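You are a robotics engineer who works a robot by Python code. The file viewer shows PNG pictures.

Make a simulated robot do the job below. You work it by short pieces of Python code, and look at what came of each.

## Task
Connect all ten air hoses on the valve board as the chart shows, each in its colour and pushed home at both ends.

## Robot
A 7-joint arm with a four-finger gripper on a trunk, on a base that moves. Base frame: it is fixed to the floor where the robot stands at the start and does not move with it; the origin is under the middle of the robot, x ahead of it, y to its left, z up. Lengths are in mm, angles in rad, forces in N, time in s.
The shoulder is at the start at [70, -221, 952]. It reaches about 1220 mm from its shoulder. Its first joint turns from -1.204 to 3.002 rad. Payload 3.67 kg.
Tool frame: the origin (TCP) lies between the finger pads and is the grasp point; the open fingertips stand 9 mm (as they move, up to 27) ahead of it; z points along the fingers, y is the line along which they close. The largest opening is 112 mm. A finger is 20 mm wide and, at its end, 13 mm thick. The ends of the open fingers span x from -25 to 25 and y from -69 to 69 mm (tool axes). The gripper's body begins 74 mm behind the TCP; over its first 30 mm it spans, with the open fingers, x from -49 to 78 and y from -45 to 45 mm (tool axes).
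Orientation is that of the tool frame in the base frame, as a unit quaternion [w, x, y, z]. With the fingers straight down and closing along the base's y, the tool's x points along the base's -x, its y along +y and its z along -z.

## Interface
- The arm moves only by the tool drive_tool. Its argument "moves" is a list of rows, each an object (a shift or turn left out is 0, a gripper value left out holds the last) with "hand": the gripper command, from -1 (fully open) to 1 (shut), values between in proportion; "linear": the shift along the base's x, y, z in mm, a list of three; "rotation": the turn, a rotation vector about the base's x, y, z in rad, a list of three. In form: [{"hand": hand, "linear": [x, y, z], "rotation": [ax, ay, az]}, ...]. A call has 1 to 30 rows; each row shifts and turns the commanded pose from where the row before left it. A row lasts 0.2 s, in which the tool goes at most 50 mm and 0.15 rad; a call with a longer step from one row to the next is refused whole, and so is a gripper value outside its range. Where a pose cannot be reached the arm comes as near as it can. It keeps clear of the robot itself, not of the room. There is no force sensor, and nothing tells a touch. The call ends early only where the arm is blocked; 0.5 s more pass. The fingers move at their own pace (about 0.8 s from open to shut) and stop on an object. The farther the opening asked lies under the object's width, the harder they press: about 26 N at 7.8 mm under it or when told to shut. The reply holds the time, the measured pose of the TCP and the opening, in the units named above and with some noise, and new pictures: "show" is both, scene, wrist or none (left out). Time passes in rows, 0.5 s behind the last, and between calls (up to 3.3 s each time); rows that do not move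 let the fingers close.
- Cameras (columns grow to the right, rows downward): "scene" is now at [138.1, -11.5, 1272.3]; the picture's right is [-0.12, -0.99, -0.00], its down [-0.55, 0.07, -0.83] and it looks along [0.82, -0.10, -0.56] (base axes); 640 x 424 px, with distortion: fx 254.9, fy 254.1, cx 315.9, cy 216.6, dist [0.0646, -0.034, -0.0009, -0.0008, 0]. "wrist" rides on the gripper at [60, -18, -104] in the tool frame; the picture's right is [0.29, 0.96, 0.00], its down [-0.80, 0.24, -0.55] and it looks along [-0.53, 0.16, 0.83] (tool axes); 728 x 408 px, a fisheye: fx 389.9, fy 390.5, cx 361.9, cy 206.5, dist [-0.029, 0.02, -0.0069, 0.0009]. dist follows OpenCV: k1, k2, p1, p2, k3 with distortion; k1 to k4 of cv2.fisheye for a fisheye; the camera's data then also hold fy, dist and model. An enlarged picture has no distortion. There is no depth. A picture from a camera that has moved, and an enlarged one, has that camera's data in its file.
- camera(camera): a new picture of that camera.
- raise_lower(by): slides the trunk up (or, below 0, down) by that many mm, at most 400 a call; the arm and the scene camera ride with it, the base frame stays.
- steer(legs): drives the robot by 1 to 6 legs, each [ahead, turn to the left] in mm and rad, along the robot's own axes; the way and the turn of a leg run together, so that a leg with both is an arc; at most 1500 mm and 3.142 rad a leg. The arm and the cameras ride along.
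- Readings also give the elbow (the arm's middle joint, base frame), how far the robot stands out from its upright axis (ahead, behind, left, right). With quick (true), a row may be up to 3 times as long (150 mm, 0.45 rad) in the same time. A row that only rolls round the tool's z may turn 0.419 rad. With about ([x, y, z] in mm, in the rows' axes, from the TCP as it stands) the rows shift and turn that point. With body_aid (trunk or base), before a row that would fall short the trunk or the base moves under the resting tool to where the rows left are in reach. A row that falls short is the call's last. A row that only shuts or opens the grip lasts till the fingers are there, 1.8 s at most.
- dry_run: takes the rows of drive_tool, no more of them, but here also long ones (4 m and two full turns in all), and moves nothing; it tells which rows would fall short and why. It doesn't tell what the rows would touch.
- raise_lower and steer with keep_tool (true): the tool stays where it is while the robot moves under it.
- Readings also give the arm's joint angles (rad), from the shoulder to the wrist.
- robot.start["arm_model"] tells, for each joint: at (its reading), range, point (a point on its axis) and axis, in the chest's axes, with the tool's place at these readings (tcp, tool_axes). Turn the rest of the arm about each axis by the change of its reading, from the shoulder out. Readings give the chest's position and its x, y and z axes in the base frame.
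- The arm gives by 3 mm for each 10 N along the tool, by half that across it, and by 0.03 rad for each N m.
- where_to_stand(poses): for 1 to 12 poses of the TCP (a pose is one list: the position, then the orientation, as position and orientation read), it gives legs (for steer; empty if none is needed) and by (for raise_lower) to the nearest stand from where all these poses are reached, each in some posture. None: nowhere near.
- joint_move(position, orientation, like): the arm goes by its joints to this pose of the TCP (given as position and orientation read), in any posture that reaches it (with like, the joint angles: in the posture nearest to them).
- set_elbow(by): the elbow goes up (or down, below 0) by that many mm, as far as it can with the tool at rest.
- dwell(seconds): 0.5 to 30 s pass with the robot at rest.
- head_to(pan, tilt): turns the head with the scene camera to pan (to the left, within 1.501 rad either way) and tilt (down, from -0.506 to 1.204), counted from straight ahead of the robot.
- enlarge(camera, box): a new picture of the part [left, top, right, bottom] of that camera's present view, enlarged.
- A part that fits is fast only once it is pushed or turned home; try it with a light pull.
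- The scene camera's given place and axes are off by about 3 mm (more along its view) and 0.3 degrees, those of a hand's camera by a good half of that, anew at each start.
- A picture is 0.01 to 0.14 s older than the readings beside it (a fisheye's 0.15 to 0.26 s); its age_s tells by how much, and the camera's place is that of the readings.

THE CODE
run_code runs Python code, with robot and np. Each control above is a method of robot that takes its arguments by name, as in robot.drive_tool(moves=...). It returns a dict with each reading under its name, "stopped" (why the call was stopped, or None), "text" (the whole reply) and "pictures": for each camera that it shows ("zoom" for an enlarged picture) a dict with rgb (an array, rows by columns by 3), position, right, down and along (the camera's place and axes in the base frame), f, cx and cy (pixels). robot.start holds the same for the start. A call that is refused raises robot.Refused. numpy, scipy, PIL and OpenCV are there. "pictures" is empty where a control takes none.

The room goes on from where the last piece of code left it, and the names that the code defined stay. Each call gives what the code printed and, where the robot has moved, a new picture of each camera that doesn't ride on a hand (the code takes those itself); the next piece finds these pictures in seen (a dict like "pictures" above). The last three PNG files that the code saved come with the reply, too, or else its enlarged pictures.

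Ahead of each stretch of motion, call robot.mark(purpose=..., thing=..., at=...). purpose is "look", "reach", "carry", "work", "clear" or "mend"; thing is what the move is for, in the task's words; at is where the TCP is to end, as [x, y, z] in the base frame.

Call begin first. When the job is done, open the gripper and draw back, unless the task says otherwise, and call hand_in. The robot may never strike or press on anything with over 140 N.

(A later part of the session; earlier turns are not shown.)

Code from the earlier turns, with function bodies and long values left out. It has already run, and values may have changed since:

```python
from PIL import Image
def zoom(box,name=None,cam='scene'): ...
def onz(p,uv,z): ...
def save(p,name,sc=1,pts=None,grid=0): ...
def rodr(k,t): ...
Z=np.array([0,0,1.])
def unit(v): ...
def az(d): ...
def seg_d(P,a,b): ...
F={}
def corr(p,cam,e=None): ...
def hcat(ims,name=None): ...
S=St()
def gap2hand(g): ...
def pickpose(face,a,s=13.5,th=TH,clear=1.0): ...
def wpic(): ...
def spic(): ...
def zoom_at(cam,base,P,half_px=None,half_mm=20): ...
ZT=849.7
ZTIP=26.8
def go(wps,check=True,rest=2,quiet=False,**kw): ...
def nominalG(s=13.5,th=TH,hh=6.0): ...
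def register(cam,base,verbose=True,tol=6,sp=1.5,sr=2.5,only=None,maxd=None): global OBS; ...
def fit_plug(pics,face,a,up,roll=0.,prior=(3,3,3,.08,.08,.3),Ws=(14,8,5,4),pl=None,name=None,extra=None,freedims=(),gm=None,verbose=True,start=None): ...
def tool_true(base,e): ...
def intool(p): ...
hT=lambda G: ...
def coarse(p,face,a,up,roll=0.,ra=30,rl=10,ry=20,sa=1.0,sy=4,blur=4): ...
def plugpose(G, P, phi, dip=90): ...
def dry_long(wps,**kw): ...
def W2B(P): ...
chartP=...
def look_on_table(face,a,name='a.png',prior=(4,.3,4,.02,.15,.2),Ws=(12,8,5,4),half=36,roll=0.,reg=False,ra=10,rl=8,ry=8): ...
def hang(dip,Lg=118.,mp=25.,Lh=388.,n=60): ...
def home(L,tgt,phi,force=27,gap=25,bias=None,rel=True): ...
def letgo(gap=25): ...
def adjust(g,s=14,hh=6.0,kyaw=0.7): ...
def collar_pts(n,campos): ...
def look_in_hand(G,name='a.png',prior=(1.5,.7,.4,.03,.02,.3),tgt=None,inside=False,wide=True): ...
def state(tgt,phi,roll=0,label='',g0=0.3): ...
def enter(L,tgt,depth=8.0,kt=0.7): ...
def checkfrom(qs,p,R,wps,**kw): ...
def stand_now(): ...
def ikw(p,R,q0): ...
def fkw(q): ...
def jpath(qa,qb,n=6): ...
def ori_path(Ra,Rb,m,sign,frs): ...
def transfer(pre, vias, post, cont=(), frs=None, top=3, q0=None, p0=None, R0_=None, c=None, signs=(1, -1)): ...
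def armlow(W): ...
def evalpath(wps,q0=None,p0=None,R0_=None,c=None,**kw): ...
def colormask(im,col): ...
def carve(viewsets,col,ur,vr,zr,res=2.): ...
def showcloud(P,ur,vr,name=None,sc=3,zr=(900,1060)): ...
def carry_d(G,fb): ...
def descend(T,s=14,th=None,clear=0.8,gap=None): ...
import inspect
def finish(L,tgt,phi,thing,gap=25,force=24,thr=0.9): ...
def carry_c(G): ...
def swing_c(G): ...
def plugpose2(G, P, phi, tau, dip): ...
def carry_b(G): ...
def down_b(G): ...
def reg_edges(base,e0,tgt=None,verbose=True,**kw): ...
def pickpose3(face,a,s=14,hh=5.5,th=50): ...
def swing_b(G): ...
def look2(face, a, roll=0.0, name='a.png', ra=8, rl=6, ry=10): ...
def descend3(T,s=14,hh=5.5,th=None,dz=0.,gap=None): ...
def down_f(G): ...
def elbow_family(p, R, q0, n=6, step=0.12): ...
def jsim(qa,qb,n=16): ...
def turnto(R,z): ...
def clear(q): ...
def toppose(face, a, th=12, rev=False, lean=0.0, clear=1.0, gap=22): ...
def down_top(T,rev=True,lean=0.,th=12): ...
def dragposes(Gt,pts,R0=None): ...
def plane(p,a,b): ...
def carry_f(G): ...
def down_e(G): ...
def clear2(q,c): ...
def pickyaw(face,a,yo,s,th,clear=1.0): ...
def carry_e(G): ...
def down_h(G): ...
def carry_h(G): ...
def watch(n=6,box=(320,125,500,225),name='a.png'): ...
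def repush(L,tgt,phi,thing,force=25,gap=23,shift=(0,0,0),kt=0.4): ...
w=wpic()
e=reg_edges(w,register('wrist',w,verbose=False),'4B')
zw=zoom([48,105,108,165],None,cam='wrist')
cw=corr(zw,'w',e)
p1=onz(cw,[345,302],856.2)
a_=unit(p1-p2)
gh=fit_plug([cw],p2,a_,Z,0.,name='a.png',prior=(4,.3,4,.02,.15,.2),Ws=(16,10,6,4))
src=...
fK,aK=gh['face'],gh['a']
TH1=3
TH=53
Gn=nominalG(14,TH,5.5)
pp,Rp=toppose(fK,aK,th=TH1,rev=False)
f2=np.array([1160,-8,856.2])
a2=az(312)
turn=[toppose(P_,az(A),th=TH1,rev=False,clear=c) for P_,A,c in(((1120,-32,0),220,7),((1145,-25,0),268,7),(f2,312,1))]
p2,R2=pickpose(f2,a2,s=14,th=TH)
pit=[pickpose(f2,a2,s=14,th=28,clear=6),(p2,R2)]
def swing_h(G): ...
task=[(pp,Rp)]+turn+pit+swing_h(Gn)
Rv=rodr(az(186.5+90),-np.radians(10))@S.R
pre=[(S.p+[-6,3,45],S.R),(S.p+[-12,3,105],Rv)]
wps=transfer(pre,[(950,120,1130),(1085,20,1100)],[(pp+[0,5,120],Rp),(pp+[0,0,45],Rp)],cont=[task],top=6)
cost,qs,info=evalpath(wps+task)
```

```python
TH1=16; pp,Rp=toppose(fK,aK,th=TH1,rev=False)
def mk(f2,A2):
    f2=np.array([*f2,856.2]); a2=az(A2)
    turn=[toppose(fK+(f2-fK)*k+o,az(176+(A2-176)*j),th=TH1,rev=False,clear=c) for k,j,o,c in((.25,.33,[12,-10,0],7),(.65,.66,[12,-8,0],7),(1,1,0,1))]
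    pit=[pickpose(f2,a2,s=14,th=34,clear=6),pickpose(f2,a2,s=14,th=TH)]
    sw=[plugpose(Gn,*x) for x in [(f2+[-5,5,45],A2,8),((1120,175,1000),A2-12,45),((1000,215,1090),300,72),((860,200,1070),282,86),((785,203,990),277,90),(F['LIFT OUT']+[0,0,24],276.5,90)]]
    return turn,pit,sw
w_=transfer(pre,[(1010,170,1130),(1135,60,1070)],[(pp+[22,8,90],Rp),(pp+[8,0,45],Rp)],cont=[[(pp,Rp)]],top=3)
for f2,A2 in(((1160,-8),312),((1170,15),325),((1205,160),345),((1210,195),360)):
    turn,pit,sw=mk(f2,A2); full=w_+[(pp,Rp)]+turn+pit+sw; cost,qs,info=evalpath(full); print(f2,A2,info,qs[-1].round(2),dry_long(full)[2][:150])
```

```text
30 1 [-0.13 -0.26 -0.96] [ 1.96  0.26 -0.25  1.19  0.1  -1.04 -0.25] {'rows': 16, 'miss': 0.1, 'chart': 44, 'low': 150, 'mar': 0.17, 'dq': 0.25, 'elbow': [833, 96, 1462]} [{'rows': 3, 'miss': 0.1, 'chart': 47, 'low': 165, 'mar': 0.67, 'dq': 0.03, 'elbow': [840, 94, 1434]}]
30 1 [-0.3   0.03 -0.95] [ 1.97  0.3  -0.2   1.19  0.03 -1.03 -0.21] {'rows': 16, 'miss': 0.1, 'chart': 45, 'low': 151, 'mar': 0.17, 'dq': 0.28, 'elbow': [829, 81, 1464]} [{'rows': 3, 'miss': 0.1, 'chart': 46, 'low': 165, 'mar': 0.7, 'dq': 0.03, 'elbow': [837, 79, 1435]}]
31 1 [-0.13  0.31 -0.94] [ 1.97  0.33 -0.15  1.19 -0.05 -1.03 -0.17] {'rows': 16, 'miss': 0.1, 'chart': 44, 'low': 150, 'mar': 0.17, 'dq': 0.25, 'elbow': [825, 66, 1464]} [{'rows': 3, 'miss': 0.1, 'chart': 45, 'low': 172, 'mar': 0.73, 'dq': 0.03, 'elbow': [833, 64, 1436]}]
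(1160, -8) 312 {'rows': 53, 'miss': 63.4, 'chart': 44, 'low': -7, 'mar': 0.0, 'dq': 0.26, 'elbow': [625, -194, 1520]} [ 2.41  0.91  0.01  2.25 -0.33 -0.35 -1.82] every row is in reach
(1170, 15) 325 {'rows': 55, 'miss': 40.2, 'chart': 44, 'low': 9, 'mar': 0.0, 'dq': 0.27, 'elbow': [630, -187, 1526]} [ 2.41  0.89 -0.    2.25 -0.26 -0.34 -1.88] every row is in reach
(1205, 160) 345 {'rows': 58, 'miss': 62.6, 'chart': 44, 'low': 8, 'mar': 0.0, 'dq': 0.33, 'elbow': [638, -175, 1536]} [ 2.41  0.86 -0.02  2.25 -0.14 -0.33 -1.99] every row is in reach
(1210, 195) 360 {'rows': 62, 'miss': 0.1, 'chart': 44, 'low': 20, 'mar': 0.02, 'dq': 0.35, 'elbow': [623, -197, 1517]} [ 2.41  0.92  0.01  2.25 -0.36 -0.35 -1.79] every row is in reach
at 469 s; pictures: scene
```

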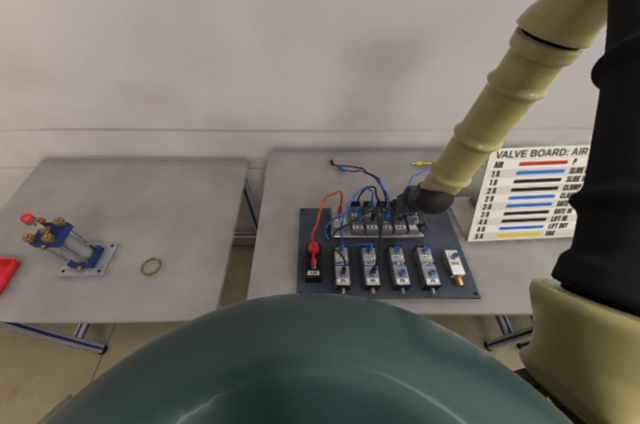

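```python
import inspect
names=['go','run','dry_long','evalpath','transfer','toppose','down_top','dragposes','look_on_table','descend','look_between','adjust','grip','look_in_hand','enter','finish','repush','mk','pickpose','plugpose','plugpose2','uprightpose','nominalG','plug_from_scene','fit_plug']
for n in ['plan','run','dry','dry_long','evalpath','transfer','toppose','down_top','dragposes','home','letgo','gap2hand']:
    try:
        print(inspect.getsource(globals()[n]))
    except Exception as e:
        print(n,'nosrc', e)
s=spic(); Image.fromarray(s['rgb']).resize((1280,848),Image.LANCZOS).save('a.png')
print(len(w_)); 
for x in w_: print(np.round(x[0]), np.round(x[1][:,2],2), np.round(x[1][:,0],2), x[2:] )
```

```text
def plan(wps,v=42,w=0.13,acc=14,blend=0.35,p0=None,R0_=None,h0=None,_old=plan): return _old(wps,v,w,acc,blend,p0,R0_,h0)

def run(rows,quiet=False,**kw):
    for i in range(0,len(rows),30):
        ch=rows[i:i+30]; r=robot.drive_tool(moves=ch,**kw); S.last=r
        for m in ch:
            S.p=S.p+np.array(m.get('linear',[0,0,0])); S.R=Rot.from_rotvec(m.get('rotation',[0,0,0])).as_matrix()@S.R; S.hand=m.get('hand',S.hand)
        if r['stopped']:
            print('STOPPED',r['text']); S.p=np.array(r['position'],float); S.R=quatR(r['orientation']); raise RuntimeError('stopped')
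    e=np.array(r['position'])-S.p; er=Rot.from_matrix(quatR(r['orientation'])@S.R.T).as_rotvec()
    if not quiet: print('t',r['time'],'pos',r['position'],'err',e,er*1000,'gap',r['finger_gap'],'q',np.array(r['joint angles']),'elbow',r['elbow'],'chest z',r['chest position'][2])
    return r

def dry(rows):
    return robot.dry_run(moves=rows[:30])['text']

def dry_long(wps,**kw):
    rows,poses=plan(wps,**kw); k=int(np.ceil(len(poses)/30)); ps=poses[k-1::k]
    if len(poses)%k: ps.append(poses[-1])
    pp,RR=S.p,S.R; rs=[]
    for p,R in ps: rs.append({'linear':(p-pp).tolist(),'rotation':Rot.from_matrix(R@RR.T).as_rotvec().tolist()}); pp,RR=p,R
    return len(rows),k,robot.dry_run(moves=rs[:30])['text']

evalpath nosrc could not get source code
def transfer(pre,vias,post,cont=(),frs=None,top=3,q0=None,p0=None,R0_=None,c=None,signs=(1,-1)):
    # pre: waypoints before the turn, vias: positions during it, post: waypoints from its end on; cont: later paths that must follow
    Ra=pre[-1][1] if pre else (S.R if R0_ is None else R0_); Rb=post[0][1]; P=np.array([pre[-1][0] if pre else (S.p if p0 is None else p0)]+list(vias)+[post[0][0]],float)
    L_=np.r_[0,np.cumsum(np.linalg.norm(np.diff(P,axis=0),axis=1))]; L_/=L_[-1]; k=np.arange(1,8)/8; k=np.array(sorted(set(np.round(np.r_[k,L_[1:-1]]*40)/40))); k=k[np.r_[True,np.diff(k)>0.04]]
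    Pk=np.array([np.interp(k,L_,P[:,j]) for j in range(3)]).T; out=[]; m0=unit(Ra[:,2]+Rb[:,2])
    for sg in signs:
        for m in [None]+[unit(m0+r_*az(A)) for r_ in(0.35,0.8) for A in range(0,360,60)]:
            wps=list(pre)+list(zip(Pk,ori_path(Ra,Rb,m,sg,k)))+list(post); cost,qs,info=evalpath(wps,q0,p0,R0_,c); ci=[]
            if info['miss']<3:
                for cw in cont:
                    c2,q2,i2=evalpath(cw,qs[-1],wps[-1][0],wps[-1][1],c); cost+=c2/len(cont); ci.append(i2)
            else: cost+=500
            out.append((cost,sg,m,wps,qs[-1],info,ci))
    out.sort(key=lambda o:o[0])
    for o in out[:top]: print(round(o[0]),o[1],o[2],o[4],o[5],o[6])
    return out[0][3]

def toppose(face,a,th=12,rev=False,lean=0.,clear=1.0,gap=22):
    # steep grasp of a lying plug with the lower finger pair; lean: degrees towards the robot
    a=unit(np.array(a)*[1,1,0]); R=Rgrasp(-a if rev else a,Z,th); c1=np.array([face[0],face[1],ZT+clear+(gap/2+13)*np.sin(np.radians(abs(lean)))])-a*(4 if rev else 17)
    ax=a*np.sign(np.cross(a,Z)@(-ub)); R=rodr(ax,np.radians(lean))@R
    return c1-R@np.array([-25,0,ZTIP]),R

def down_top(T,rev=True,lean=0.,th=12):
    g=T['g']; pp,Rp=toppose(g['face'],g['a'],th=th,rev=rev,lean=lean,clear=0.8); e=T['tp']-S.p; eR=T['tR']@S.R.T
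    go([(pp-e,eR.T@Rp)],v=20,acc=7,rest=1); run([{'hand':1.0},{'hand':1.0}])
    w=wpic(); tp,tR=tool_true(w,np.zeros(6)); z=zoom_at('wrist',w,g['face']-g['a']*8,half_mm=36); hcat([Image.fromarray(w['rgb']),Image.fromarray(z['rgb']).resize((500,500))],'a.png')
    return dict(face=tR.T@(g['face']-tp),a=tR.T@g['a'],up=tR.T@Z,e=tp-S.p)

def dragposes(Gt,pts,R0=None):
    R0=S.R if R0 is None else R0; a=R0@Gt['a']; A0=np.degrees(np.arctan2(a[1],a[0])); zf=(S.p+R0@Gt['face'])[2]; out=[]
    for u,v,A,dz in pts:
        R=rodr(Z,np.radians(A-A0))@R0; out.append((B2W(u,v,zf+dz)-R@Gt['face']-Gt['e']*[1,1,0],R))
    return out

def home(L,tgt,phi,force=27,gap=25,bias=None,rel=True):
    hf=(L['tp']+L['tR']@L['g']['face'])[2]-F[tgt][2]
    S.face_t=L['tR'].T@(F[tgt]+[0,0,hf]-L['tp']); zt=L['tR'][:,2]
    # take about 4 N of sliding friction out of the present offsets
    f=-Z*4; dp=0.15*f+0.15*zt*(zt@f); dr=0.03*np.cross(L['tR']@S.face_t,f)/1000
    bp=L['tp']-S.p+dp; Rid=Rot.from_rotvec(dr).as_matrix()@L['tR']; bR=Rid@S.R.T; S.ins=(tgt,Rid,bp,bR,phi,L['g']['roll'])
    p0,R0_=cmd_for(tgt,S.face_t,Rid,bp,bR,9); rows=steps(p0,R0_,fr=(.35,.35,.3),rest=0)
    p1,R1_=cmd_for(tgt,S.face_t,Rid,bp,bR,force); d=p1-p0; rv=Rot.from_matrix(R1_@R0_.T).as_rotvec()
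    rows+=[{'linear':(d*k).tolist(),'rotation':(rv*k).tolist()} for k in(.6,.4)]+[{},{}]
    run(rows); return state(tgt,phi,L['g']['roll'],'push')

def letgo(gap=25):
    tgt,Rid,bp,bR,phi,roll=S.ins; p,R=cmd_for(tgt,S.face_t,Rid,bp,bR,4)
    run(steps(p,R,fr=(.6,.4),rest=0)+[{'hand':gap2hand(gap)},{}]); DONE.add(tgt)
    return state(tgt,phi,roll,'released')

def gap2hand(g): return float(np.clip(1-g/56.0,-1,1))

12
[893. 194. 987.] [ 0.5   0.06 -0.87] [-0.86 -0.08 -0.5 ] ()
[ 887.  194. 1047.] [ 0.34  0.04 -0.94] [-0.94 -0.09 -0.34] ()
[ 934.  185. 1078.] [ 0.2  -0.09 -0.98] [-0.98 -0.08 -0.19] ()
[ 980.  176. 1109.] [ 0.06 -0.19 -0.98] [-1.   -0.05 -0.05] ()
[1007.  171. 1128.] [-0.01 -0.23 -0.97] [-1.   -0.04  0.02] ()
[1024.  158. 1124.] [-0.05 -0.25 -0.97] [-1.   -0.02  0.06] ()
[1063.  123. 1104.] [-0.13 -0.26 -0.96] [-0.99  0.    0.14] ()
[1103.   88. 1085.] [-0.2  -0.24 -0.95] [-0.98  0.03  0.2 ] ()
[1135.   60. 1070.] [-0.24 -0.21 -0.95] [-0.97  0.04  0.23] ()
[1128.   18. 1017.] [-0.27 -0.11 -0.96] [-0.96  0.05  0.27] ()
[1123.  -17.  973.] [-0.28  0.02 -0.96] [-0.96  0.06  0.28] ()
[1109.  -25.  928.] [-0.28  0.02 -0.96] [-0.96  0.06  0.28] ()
at 469 s; pictures: a.png
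```

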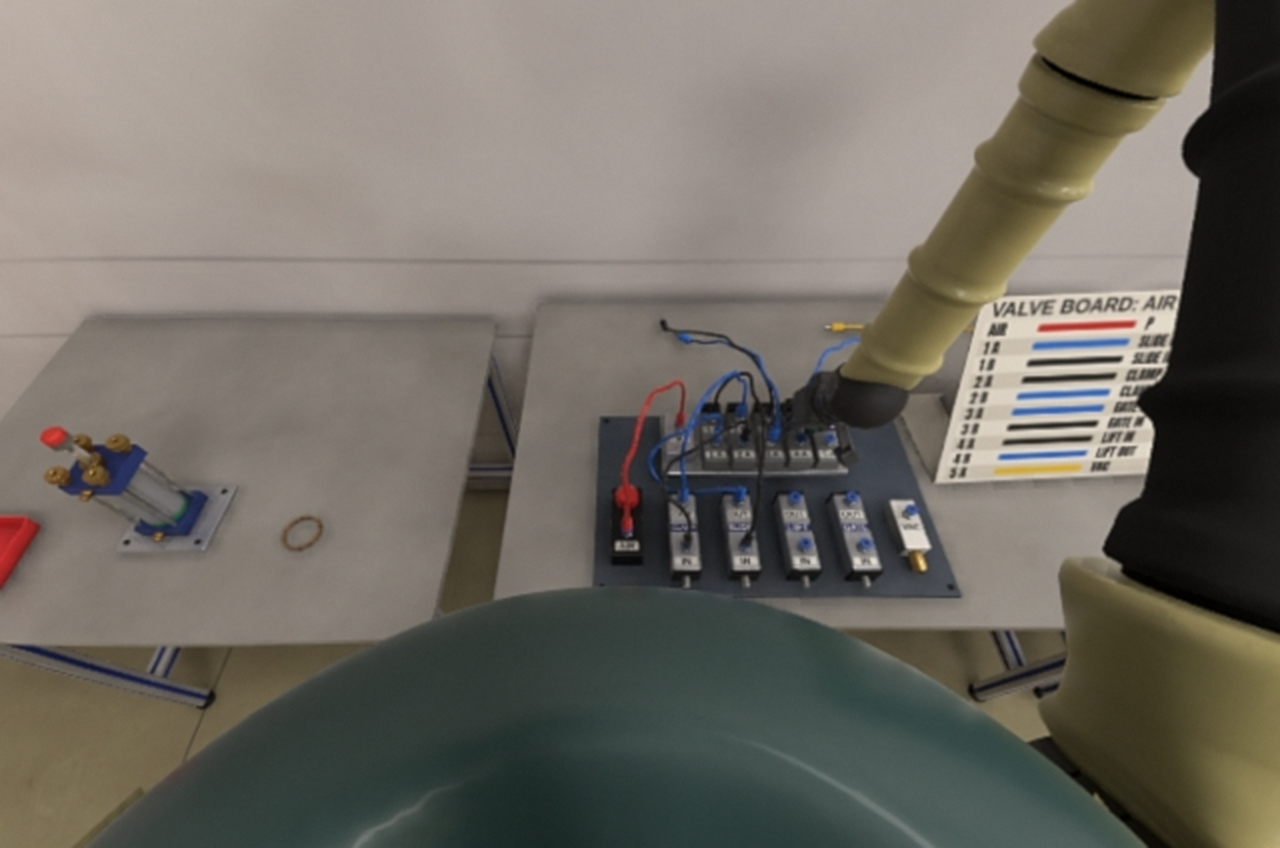

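```python
z1=zoom([330,130,490,250],'b.png','scene'); w=wpic(); Image.fromarray(w['rgb']).save('a.png')
print(evalpath(w_)[2]); print(dry_long(w_)); print(F['4B'],F['4A'],fK,aK)
```

```text
{'rows': 16, 'miss': 0.1, 'chart': 44, 'low': 150, 'mar': 0.17, 'dq': 0.25, 'elbow': [833, 96, 1462]}
(17, 1, 'every row is in reach')
[924.32 195.08 919.87] [874.66 189.47 919.87] [1100.16  -25.14  856.3 ] [-1.    0.06  0.  ]
at 469 s; pictures: scene, b.png, a.png
```

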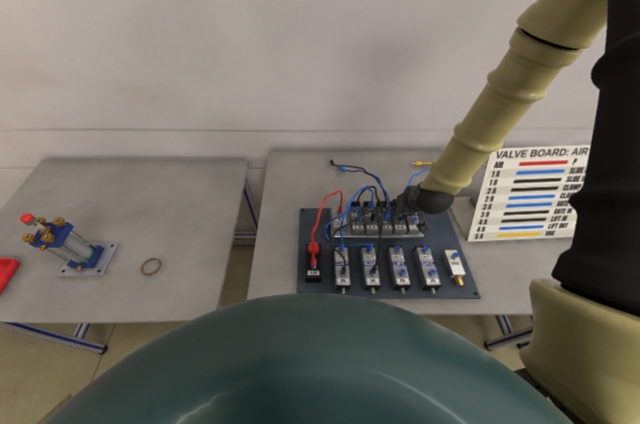

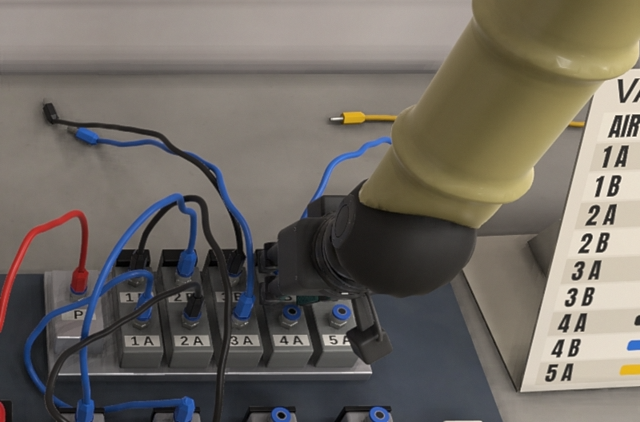

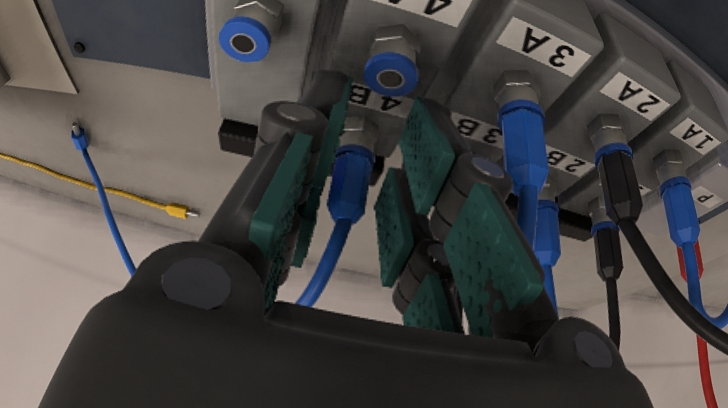

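```python
TH1=16
robot.mark(purpose='reach',thing='blue hose 4B - LIFT OUT, loose plug',at=(pp).tolist())
ww=[tuple(x[:2])+((gap2hand(28),) if i>=2 else ()) for i,x in enumerate(w_)]
go(ww)
T=look_on_table(fK,aK,ra=10,rl=8,ry=8)
```

```text
t 473.4 pos [1110.6, -23.3, 929.4] err [2.08 1.86 1.05] [-1.86 -0.21  5.24] gap 27.4 q [ 1.96  0.27 -0.24  1.19  0.08 -1.04 -0.24] elbow [833.4, 95.8, 1462.7] chest z 1306.1
fit n 145 inl 129 x [ 0.44 -0.03 -0.08] [-0.45 -0.23  0.9 ] {} sd [0.06 0.27 0.05] [0.69 0.2 ]
face [1099.82  -23.48  856.2 ] az 176.7 dip 0.3 tool-cmd [1.06 3.4  0.57] [-1.38 -0.61  4.21]
at 473 s; pictures: scene, a.png
```

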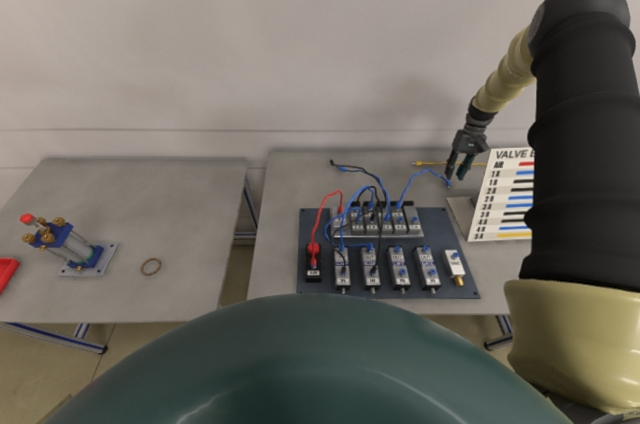

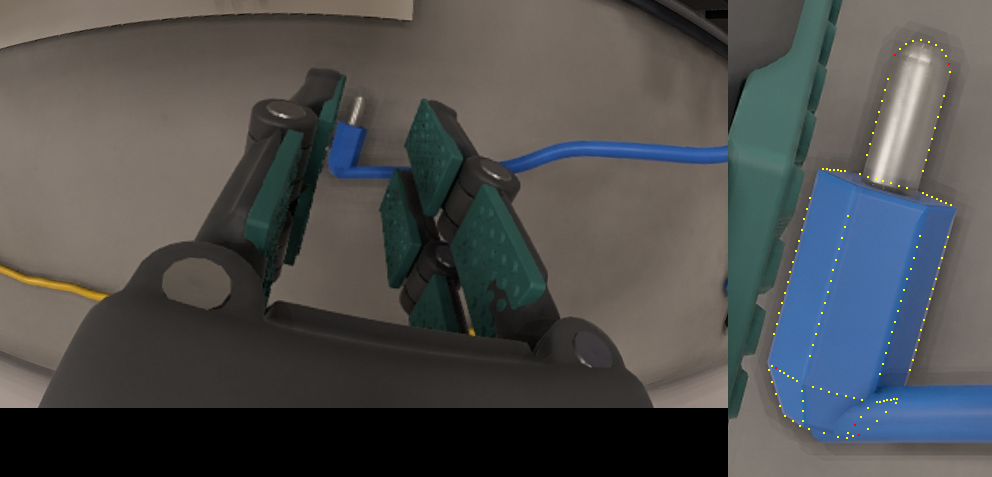

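```python
robot.mark(purpose='reach',thing='blue hose 4B - LIFT OUT, loose plug',at=toppose(T['g']['face'],T['g']['a'],th=16,rev=False)[0].tolist())
S.hand=gap2hand(24)
Gt=down_top(T,rev=False,th=16)
print(Gt)
```

```text
t 474.8 pos [1101.7, -26.0, 886.7] err [2.58 0.9  4.12] [-3.3 -2.8  5.5] gap 23.8 q [ 1.9   0.27 -0.24  1.18  0.1  -0.99 -0.26] elbow [839.5, 92.9, 1435.9] chest z 1304.6
t 475.6 pos [1099.9, -25.2, 886.0] err [0.78 1.7  3.42] [ 3.07 -6.96  8.6 ] gap 13.2 q [ 1.91  0.27 -0.23  1.18  0.1  -0.99 -0.26] elbow [840.0, 91.8, 1433.8] chest z 1304.4
{'face': array([-7.52,  2.16, 28.73]), 'a': array([0.96, 0.  , 0.27]), 'up': array([ 0.27,  0.  , -0.96]), 'e': array([1.09, 1.11, 3.3 ])}
at 476 s; pictures: scene, a.png
```

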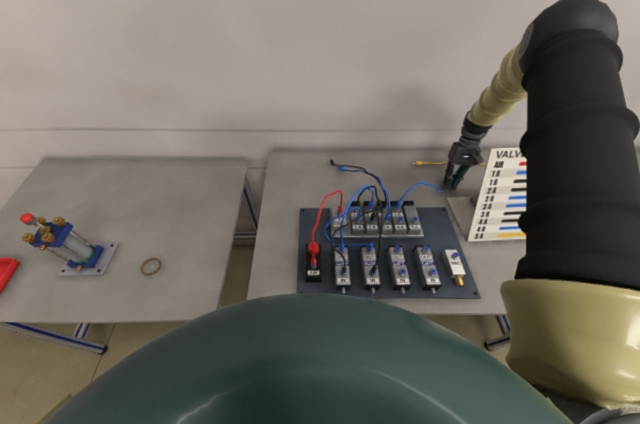

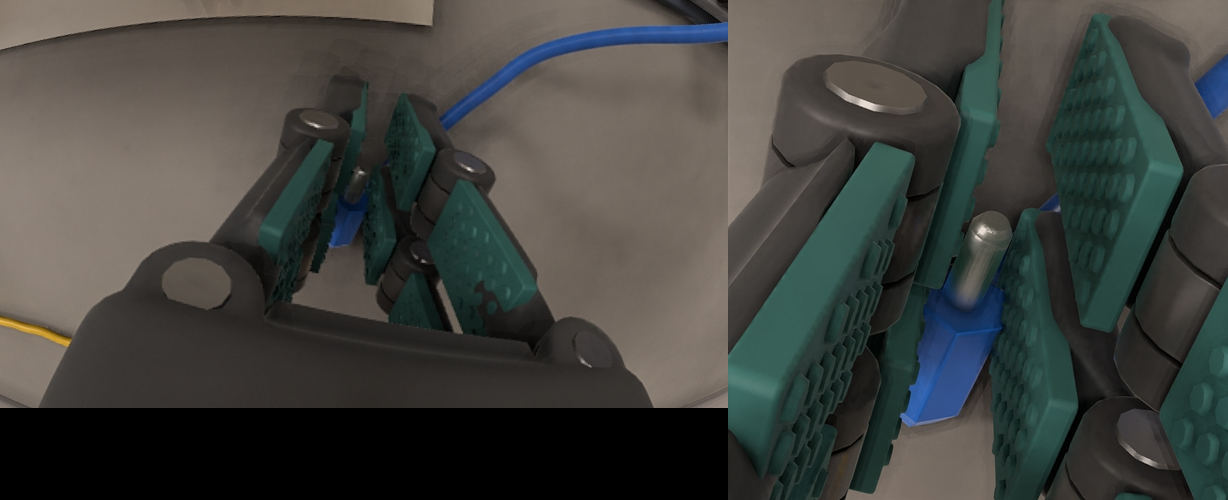

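```python
w=wpic(); tp,tR=tool_true(w,np.zeros(6)); z=zoom_at('wrist',w,T['g']['face']-T['g']['a']*8,half_mm=50)
s=spic(); y=zoom_at('scene',s,T['g']['face']+[0,20,10],half_px=28)
hcat([Image.fromarray(w['rgb']),Image.fromarray(z['rgb']).resize((500,500)),Image.fromarray(y['rgb']).resize((500,500))],'a.png'); print(S.last['finger_gap'],tp,S.p)
```

```text
13.2 [1100.21  -25.79  885.88] [1099.12  -26.9   882.58]
at 476 s; pictures: a.png
```

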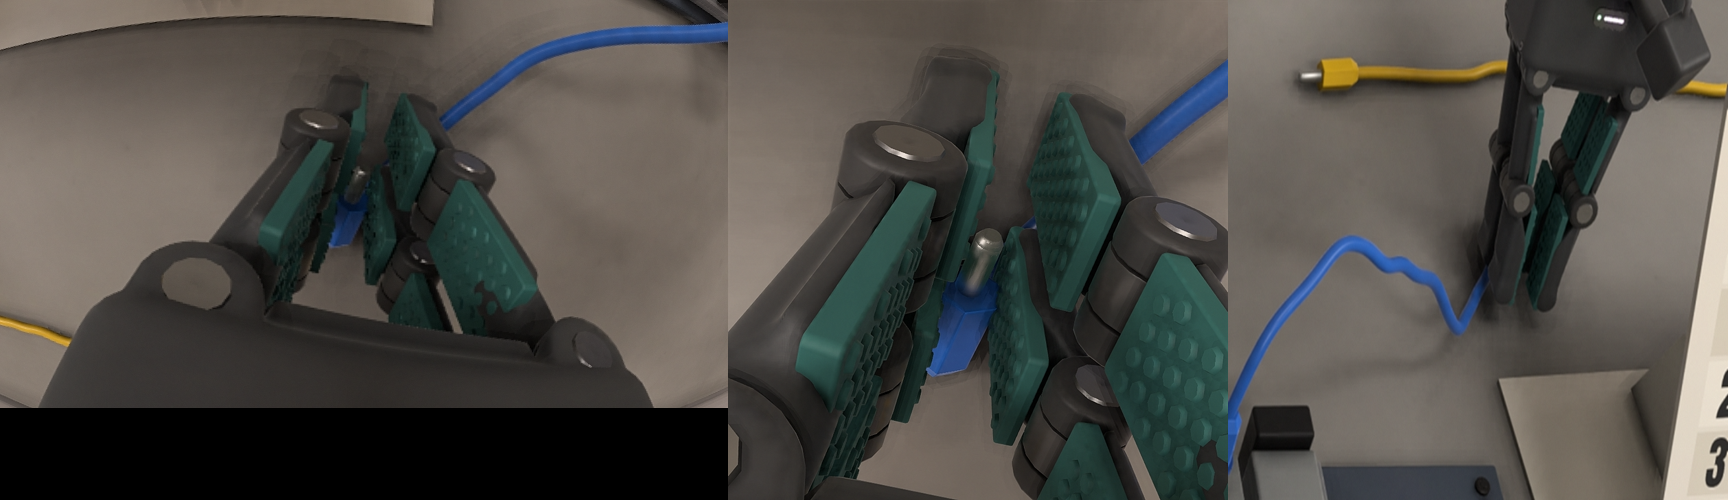

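```python
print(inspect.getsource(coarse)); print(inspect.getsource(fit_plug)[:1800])
z=zoom_at('wrist',w,tp+tR@np.array([-20,0,15]),half_mm=26); zt=intool(z)
Image.fromarray(z['rgb']).point(lambda v:int(255*(v/255)**0.7)).save('a.png'); print(z['rgb'].shape, ZTIP)
```

```text
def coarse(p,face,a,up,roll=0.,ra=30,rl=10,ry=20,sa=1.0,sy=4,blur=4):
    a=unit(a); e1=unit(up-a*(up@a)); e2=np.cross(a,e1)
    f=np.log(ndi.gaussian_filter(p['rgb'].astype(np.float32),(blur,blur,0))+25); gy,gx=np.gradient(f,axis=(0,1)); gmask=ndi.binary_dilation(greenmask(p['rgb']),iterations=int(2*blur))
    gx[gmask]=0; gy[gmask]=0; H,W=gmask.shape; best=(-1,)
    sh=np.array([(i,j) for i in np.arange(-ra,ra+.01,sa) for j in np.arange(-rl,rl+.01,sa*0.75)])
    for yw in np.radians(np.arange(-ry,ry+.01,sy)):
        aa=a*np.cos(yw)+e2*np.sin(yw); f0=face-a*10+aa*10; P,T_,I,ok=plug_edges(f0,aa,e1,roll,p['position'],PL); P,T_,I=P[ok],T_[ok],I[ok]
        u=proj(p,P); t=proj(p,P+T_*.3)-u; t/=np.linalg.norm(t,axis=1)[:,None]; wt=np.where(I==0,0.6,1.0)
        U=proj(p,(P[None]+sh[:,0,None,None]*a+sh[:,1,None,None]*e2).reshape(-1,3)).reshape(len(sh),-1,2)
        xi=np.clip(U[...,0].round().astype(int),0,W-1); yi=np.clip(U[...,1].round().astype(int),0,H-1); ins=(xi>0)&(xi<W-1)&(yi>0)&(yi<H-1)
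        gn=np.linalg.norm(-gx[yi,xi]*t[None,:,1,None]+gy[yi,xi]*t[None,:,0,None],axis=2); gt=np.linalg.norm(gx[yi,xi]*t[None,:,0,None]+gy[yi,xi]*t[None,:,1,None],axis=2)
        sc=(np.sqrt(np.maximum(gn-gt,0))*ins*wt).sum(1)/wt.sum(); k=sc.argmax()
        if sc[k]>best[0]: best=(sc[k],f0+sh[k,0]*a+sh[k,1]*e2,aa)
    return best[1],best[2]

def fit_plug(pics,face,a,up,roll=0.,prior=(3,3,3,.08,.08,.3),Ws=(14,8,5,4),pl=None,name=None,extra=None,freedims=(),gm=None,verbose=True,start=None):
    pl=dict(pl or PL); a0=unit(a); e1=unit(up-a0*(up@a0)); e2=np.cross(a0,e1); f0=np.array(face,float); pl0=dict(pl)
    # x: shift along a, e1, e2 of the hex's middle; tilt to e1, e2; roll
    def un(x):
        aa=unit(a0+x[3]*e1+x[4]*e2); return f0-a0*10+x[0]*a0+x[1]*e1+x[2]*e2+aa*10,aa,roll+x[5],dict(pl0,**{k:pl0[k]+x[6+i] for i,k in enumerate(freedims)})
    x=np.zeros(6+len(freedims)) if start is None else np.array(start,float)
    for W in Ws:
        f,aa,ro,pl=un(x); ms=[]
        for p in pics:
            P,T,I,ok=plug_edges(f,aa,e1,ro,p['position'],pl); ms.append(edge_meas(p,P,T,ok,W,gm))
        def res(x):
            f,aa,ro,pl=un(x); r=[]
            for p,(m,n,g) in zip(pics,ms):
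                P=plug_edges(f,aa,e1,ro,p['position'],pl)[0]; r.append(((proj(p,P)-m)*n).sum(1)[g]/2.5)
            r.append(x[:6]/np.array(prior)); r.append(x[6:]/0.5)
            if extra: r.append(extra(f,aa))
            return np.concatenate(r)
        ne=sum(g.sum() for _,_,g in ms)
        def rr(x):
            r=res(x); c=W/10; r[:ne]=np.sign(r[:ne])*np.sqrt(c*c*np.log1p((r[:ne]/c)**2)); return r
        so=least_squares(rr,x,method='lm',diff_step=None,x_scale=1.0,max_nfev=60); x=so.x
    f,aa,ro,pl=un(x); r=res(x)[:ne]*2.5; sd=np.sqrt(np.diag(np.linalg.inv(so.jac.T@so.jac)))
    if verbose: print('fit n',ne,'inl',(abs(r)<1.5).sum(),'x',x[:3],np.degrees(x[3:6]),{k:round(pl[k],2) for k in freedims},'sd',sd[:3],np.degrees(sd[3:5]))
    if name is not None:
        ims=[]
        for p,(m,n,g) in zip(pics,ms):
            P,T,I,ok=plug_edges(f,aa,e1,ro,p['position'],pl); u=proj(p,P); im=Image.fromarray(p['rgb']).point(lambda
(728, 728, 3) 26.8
at 476 s; pictures: a.png
```

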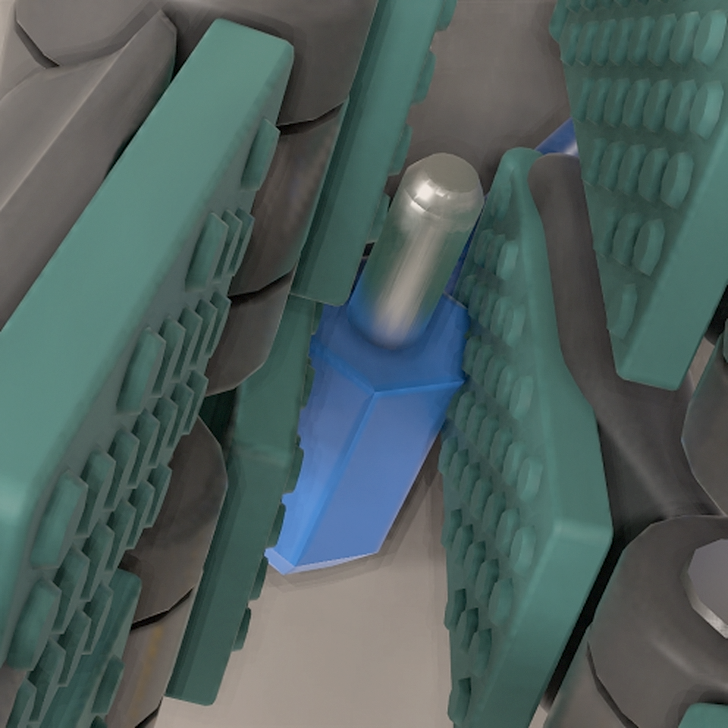

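```python
best=None
for th_ in (10,0,-10,-20):
    for zf in (16,20,24):
        a0=np.array([np.cos(np.radians(th_)),0,np.sin(np.radians(th_))]); G0=dict(face=np.array([-9,0,zf]),a=a0)
        f,a=coarse(zt,G0['face'],a0,hT(G0),np.radians(30),ra=8,rl=1.5,ry=4,sa=.5,sy=2,blur=2.5)
        g=fit_plug([zt],f,a,hT(G0),np.radians(30),name='',prior=(3,4,.7,.2,.05,.2),Ws=(12,8,5,4,4))
        print(th_,zf,g['face'],np.degrees(np.arctan2(g['a'][2],g['a'][0])).round(1), tp+tR@g['face'], tR@g['a'])
        if th_==-10 and zf==20: hcat(S.fitims,'a.png')
```

```text
fit n 68 inl 46 x [ 0.32 -0.78 -0.03] [2.48 0.81 0.75] {} sd [0.27 0.56 0.09] [0.64 0.33]
10 16 [-14.18  -1.03  15.44] 7.5 [1109.64  -27.27  867.18] [-0.98  0.1   0.14]
fit n 67 inl 50 x [ 0.86  1.09 -0.12] [2.51 0.52 0.31] {} sd [0.31 0.63 0.11] [0.6  0.34]
10 20 [-15.29  -0.77  17.34] 7.5 [1110.2   -27.04  865.05] [-0.98  0.1   0.14]
fit n 66 inl 49 x [0.53 1.41 0.06] [ 2.7  -0.8   1.64] {} sd [0.43 0.85 0.14] [0.74 0.36]
10 24 [-16.04  -0.46  20.85] 7.3 [1110.    -26.7   861.48] [-0.99  0.08  0.15]
fit n 77 inl 58 x [ 0.18 -0.28  0.33] [-0.02 -0.63  0.32] {} sd [0.4  0.55 0.11] [0.56 0.3 ]
0 16 [-13.83  -0.93  16.29] 0.0 [1109.07  -27.13  866.46] [-0.96  0.08  0.27]
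fit n 75 inl 55 x [ 1.95  2.23 -0.26] [ 1.56 -1.18  0.82] {} sd [0.48 0.64 0.12] [0.55 0.33]
0 20 [-15.05  -0.79  17.5 ] -1.6 [1109.92  -27.04  864.97] [-0.95  0.07  0.3 ]
fit n 51 inl 37 x [-0.14 -0.4   0.36] [-3.1  -1.96  0.55] {} sd [0.39 0.65 0.09] [0.69 0.49]
0 24 [-9.18 -1.42 24.94] 3.1 [1102.24  -27.22  859.38] [-0.98 -0.05  0.22]
fit n 58 inl 56 x [-0.4  -0.31 -0.11] [-0.31  0.43 -1.38] {} sd [0.56 0.55 0.16] [0.45 0.27]
-10 16 [-17.21   0.3   17.82] -9.7 [1111.98  -26.06  864.08] [-0.9   0.09  0.43]
fit n 52 inl 36 x [-0.38 -0.05 -0.04] [-2.39  1.    2.21] {} sd [1.04 1.14 0.27] [0.86 0.42]
-10 20 [-17.18   0.17  21.92] -7.6 [1110.84  -26.11  860.14] [-0.92  0.03  0.39]
fit n 75 inl 53 x [ 1.23  0.89 -0.4 ] [-2.25  2.05  0.53] {} sd [0.49 0.57 0.11] [0.57 0.31]
-10 24 [-3.97 -0.76 22.61] -7.7 [1097.9   -26.33  863.04] [-0.91  0.15  0.4 ]
fit n 51 inl 51 x [ 0.79  2.44 -0.69] [-4.53  0.96 -2.35] {} sd [0.71 0.51 0.17] [0.57 0.3 ]
-20 16 [-15.9    0.22  16.75] -15.5 [1111.    -26.08  865.46] [-0.85  0.06  0.52]
fit n 46 inl 34 x [1.22 0.5  0.47] [ 1.1  -1.45 -2.12] {} sd [1.06 0.8  0.2 ] [0.64 0.41]
-20 20 [-15.62   0.18  21.67] -21.1 [1109.4   -26.01  860.8 ] [-0.8  -0.05  0.6 ]
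fit n 69 inl 47 x [ 0.5   0.27 -0.28] [1.99 0.4  0.53] {} sd [0.69 0.57 0.07] [0.65 0.37]
-20 24 [-8.32 -2.07 23.09] -22.0 [1101.88  -27.85  861.39] [-0.79 -0.02  0.61]
at 476 s; pictures: a.png
```

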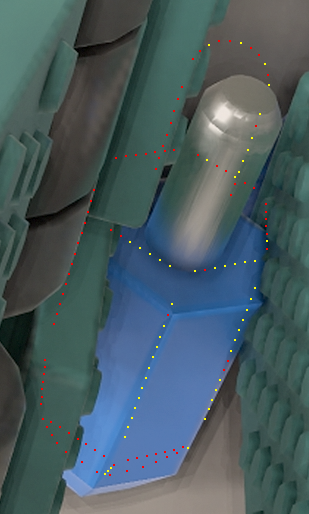

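```python
f2=np.array([1215,190,856.2]); A2=360
turn=[(S.p+[3,0,11],S.R)]+[toppose(fK+(f2-fK)*k+o,az(176+(A2-176)*j),th=TH1,rev=False,clear=c) for k,j,o,c in((.22,.33,[5,-8,0],12),(.62,.66,[0,-8,0],12),(.97,.97,0,10),(1,1,0,4.0))]
c_,qs,info=evalpath(turn); print(info,qs[-1]); print(dry_long(turn))
for x in turn: print(x[0].round())
```

```text
{'rows': 24, 'miss': 0.1, 'chart': 54, 'low': 173, 'mar': 0.5, 'dq': 0.14, 'elbow': [833, 67, 1436]} [ 1.91  0.36  0.34  1.32 -0.94 -0.49 -2.5 ]
(27, 1, 'every row is in reach')
[1102.  -27.  894.]
[1131.   14.  894.]
[1171.  101.  894.]
[1211.  184.  892.]
[1215.  190.  886.]
at 476 s; pictures: scene
```

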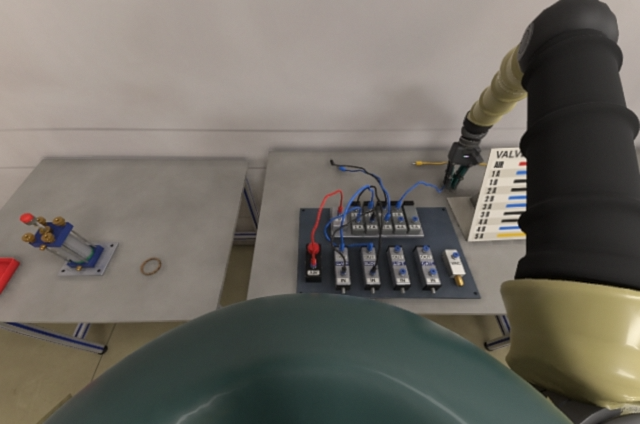

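```python
robot.mark(purpose='carry',thing='blue hose 4B - LIFT OUT, turn the loose plug on the table',at=turn[-1][0].tolist())
go(turn,rest=1)
w=wpic(); s=spic(); y=zoom_at('scene',s,np.array([1100,190,900.]),half_px=50)
hcat([Image.fromarray(w['rgb']),Image.fromarray(y['rgb']).resize((600,600))],'a.png')
```

```text
t 481.8 pos [1215.1, 189.4, 887.0] err [ 0.46 -0.6   0.65] [-0.56  2.25  3.96] gap 13.2 q [ 1.91  0.37  0.35  1.31 -0.95 -0.5  -2.51] elbow [832.1, 64.7, 1436.6] chest z 1305.9
at 482 s; pictures: scene, a.png
```

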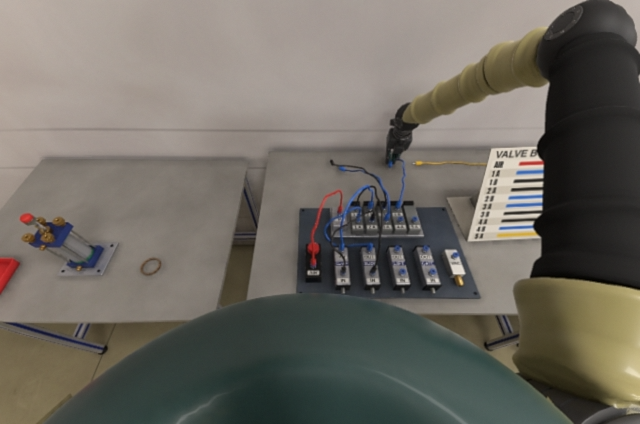

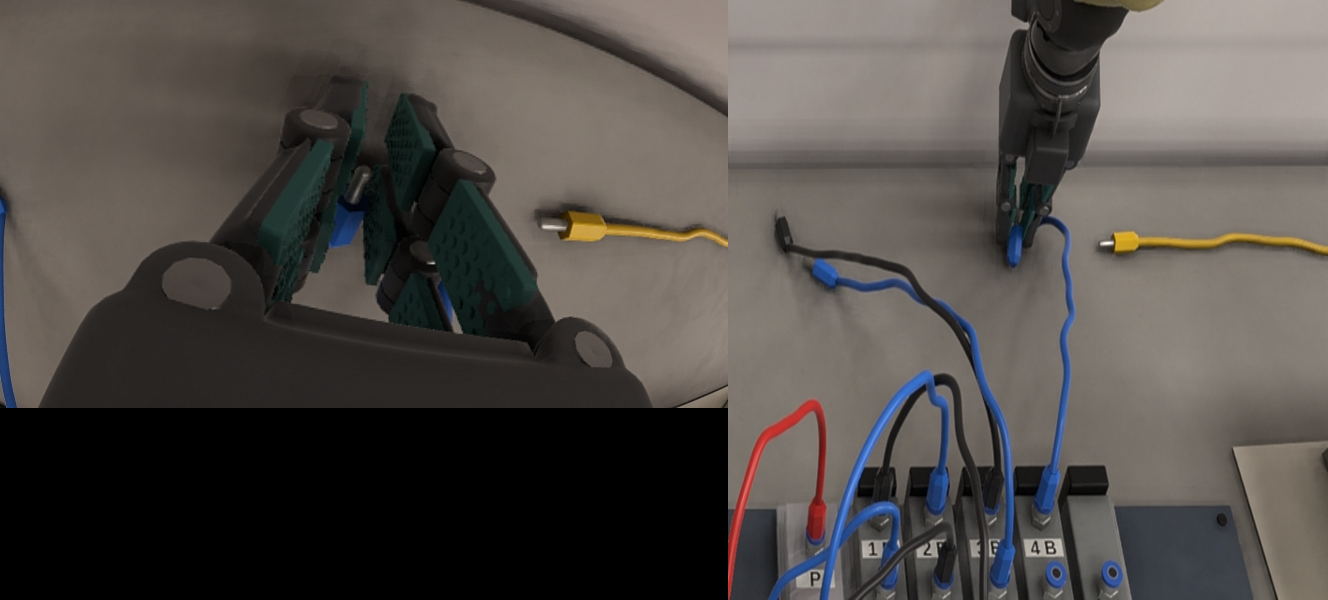

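```python
y=zoom_at('scene',s,np.array([1190,180,875.]),half_px=16)
Image.fromarray(y['rgb']).point(lambda v:int(255*(v/255)**0.7)).save('a.png')
```

```text
at 482 s; pictures: a.png
```

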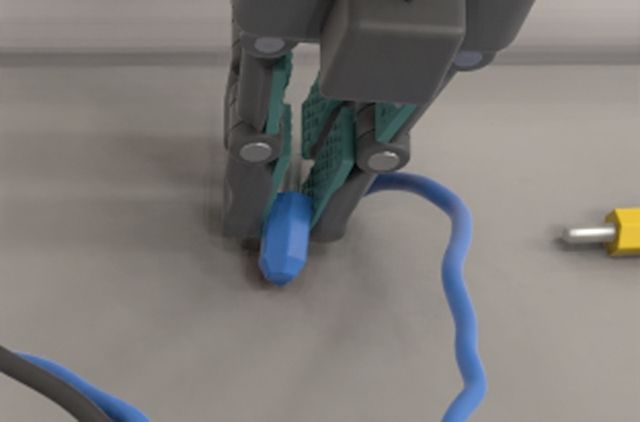

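```python
p_set=S.p.copy(); R_set=S.R.copy()
up1=[(S.p+[-8,0,85],rodr([0,1,0],np.radians(8))@S.R)]
print(up1[0][1][:,2])
robot.mark(purpose='mend',thing='blue hose 4B - LIFT OUT, unfold the hose at the plug',at=up1[0][0].tolist())
go(up1,v=30,rest=2)
w=wpic(); s=spic(); y=zoom_at('scene',s,np.array([1150,180,930.]),half_px=30)
hcat([Image.fromarray(w['rgb']),Image.fromarray(y['rgb']).point(lambda v:int(255*(v/255)**0.7)).resize((700,700))],'a.png')
```

```text
[ 0.14  0.   -0.99]
t 483.2 pos [1207.2, 189.3, 973.2] err [ 0.56 -0.7   1.85] [-4.13 -2.56  1.72] gap 13.2 q [ 2.    0.41  0.43  1.31 -0.85 -0.76 -2.63] elbow [813.6, 42.3, 1478.5] chest z 1305.9
at 483 s; pictures: scene, a.png
```

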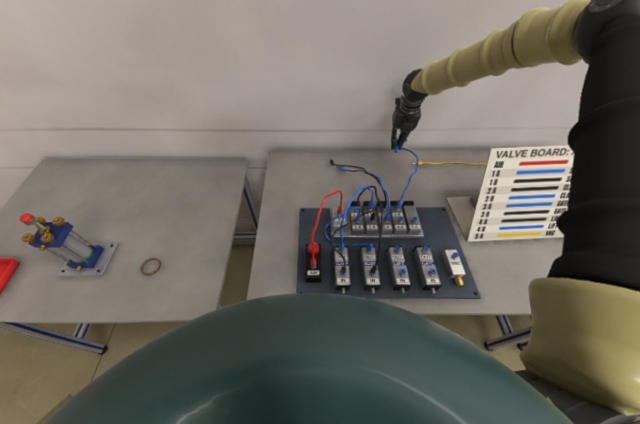

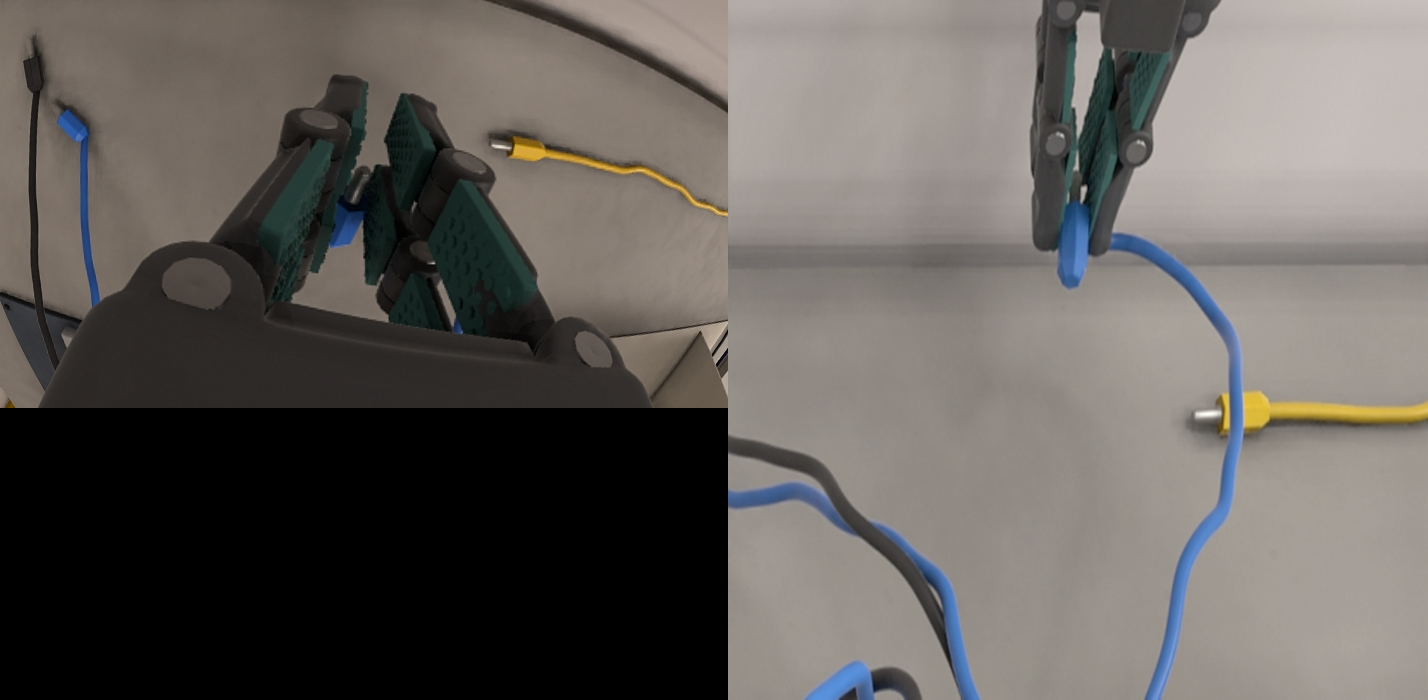

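```python
tp,tR=tool_true(w,np.zeros(6))
y=zoom_at('scene',s,tp+tR@[-25,5,25],half_px=10); z=zoom_at('wrist',w,tp+tR@np.array([-12,5,22]),half_mm=26)
hcat([Image.fromarray(y['rgb']).point(lambda v:int(255*(v/255)**0.6)).resize((728,728)),Image.fromarray(z['rgb']).point(lambda v:int(255*(v/255)**0.6))],'a.png'); print(y['rgb'].shape)
```

```text
(422, 640, 3)
at 483 s; pictures: a.png
```

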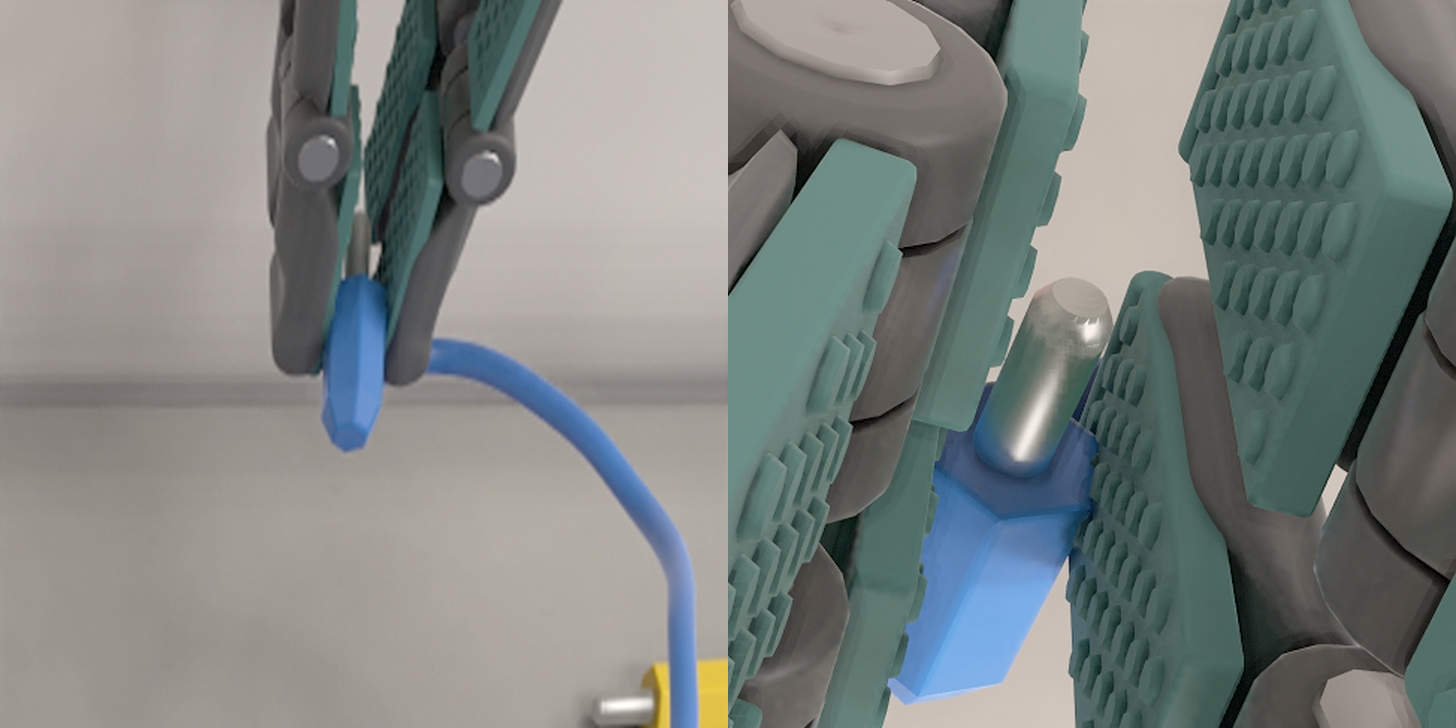

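```python
for P_,ro,pt in (((1150,215,1090),35,6),((1160,200,1060),40,4),((1130,200,1130),30,10)):
    R_=rodr([1,0,0],np.radians(-ro))@rodr([0,1,0],np.radians(pt))@S.R
    u2=[(np.array(P_,float),R_)]; c_,qs,info=evalpath(u2); print(R_[:,2].round(2),info,qs[-1],dry_long(u2))
```

```text
[ 0.03 -0.57 -0.82] {'rows': 7, 'miss': 0.1, 'chart': 196, 'low': 269, 'mar': 0.4, 'dq': 0.08, 'elbow': [790, 211, 1573]} [ 2.18  0.06  0.22  1.39 -0.94 -1.13 -2.39] (7, 1, 'every row is in reach')
[ 0.07 -0.64 -0.76] {'rows': 7, 'miss': 0.1, 'chart': 195, 'low': 268, 'mar': 0.4, 'dq': 0.08, 'elbow': [802, 234, 1550]} [ 2.13  0.02  0.16  1.38 -1.   -1.1  -2.35] (8, 1, 'every row is in reach')
[-0.03 -0.5  -0.87] {'rows': 6, 'miss': 0.1, 'chart': 199, 'low': 274, 'mar': 0.4, 'dq': 0.11, 'elbow': [772, 167, 1600]} [ 2.25  0.15  0.26  1.43 -0.89 -1.19 -2.46] (7, 1, 'every row is in reach')
at 483 s; pictures: scene
```

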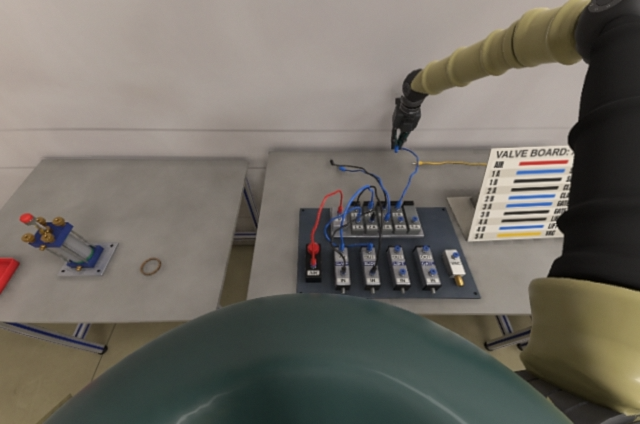

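```python
R_=rodr([1,0,0],np.radians(-40))@rodr([0,1,0],np.radians(6))@S.R
robot.mark(purpose='mend',thing='blue hose 4B - LIFT OUT, unfold the hose at the plug',at=[1170,200,1085])
go([(np.array([1170,200,1085.]),R_)],rest=2)
w=wpic(); s=spic(); y=zoom_at('scene',s,np.array([1120,180,1000.]),half_px=45)
hcat([Image.fromarray(w['rgb']),Image.fromarray(y['rgb']).point(lambda v:int(255*(v/255)**0.7))],'a.png')
```

```text
t 485.4 pos [1170.7, 201.8, 1087.0] err [0.7 1.8 2. ] [ 2.09 -3.47  5.62] gap 13.2 q [ 2.14  0.03  0.18  1.32 -0.96 -1.17 -2.41] elbow [800.7, 228.4, 1551.1] chest z 1305.9
at 486 s; pictures: scene, a.png
```

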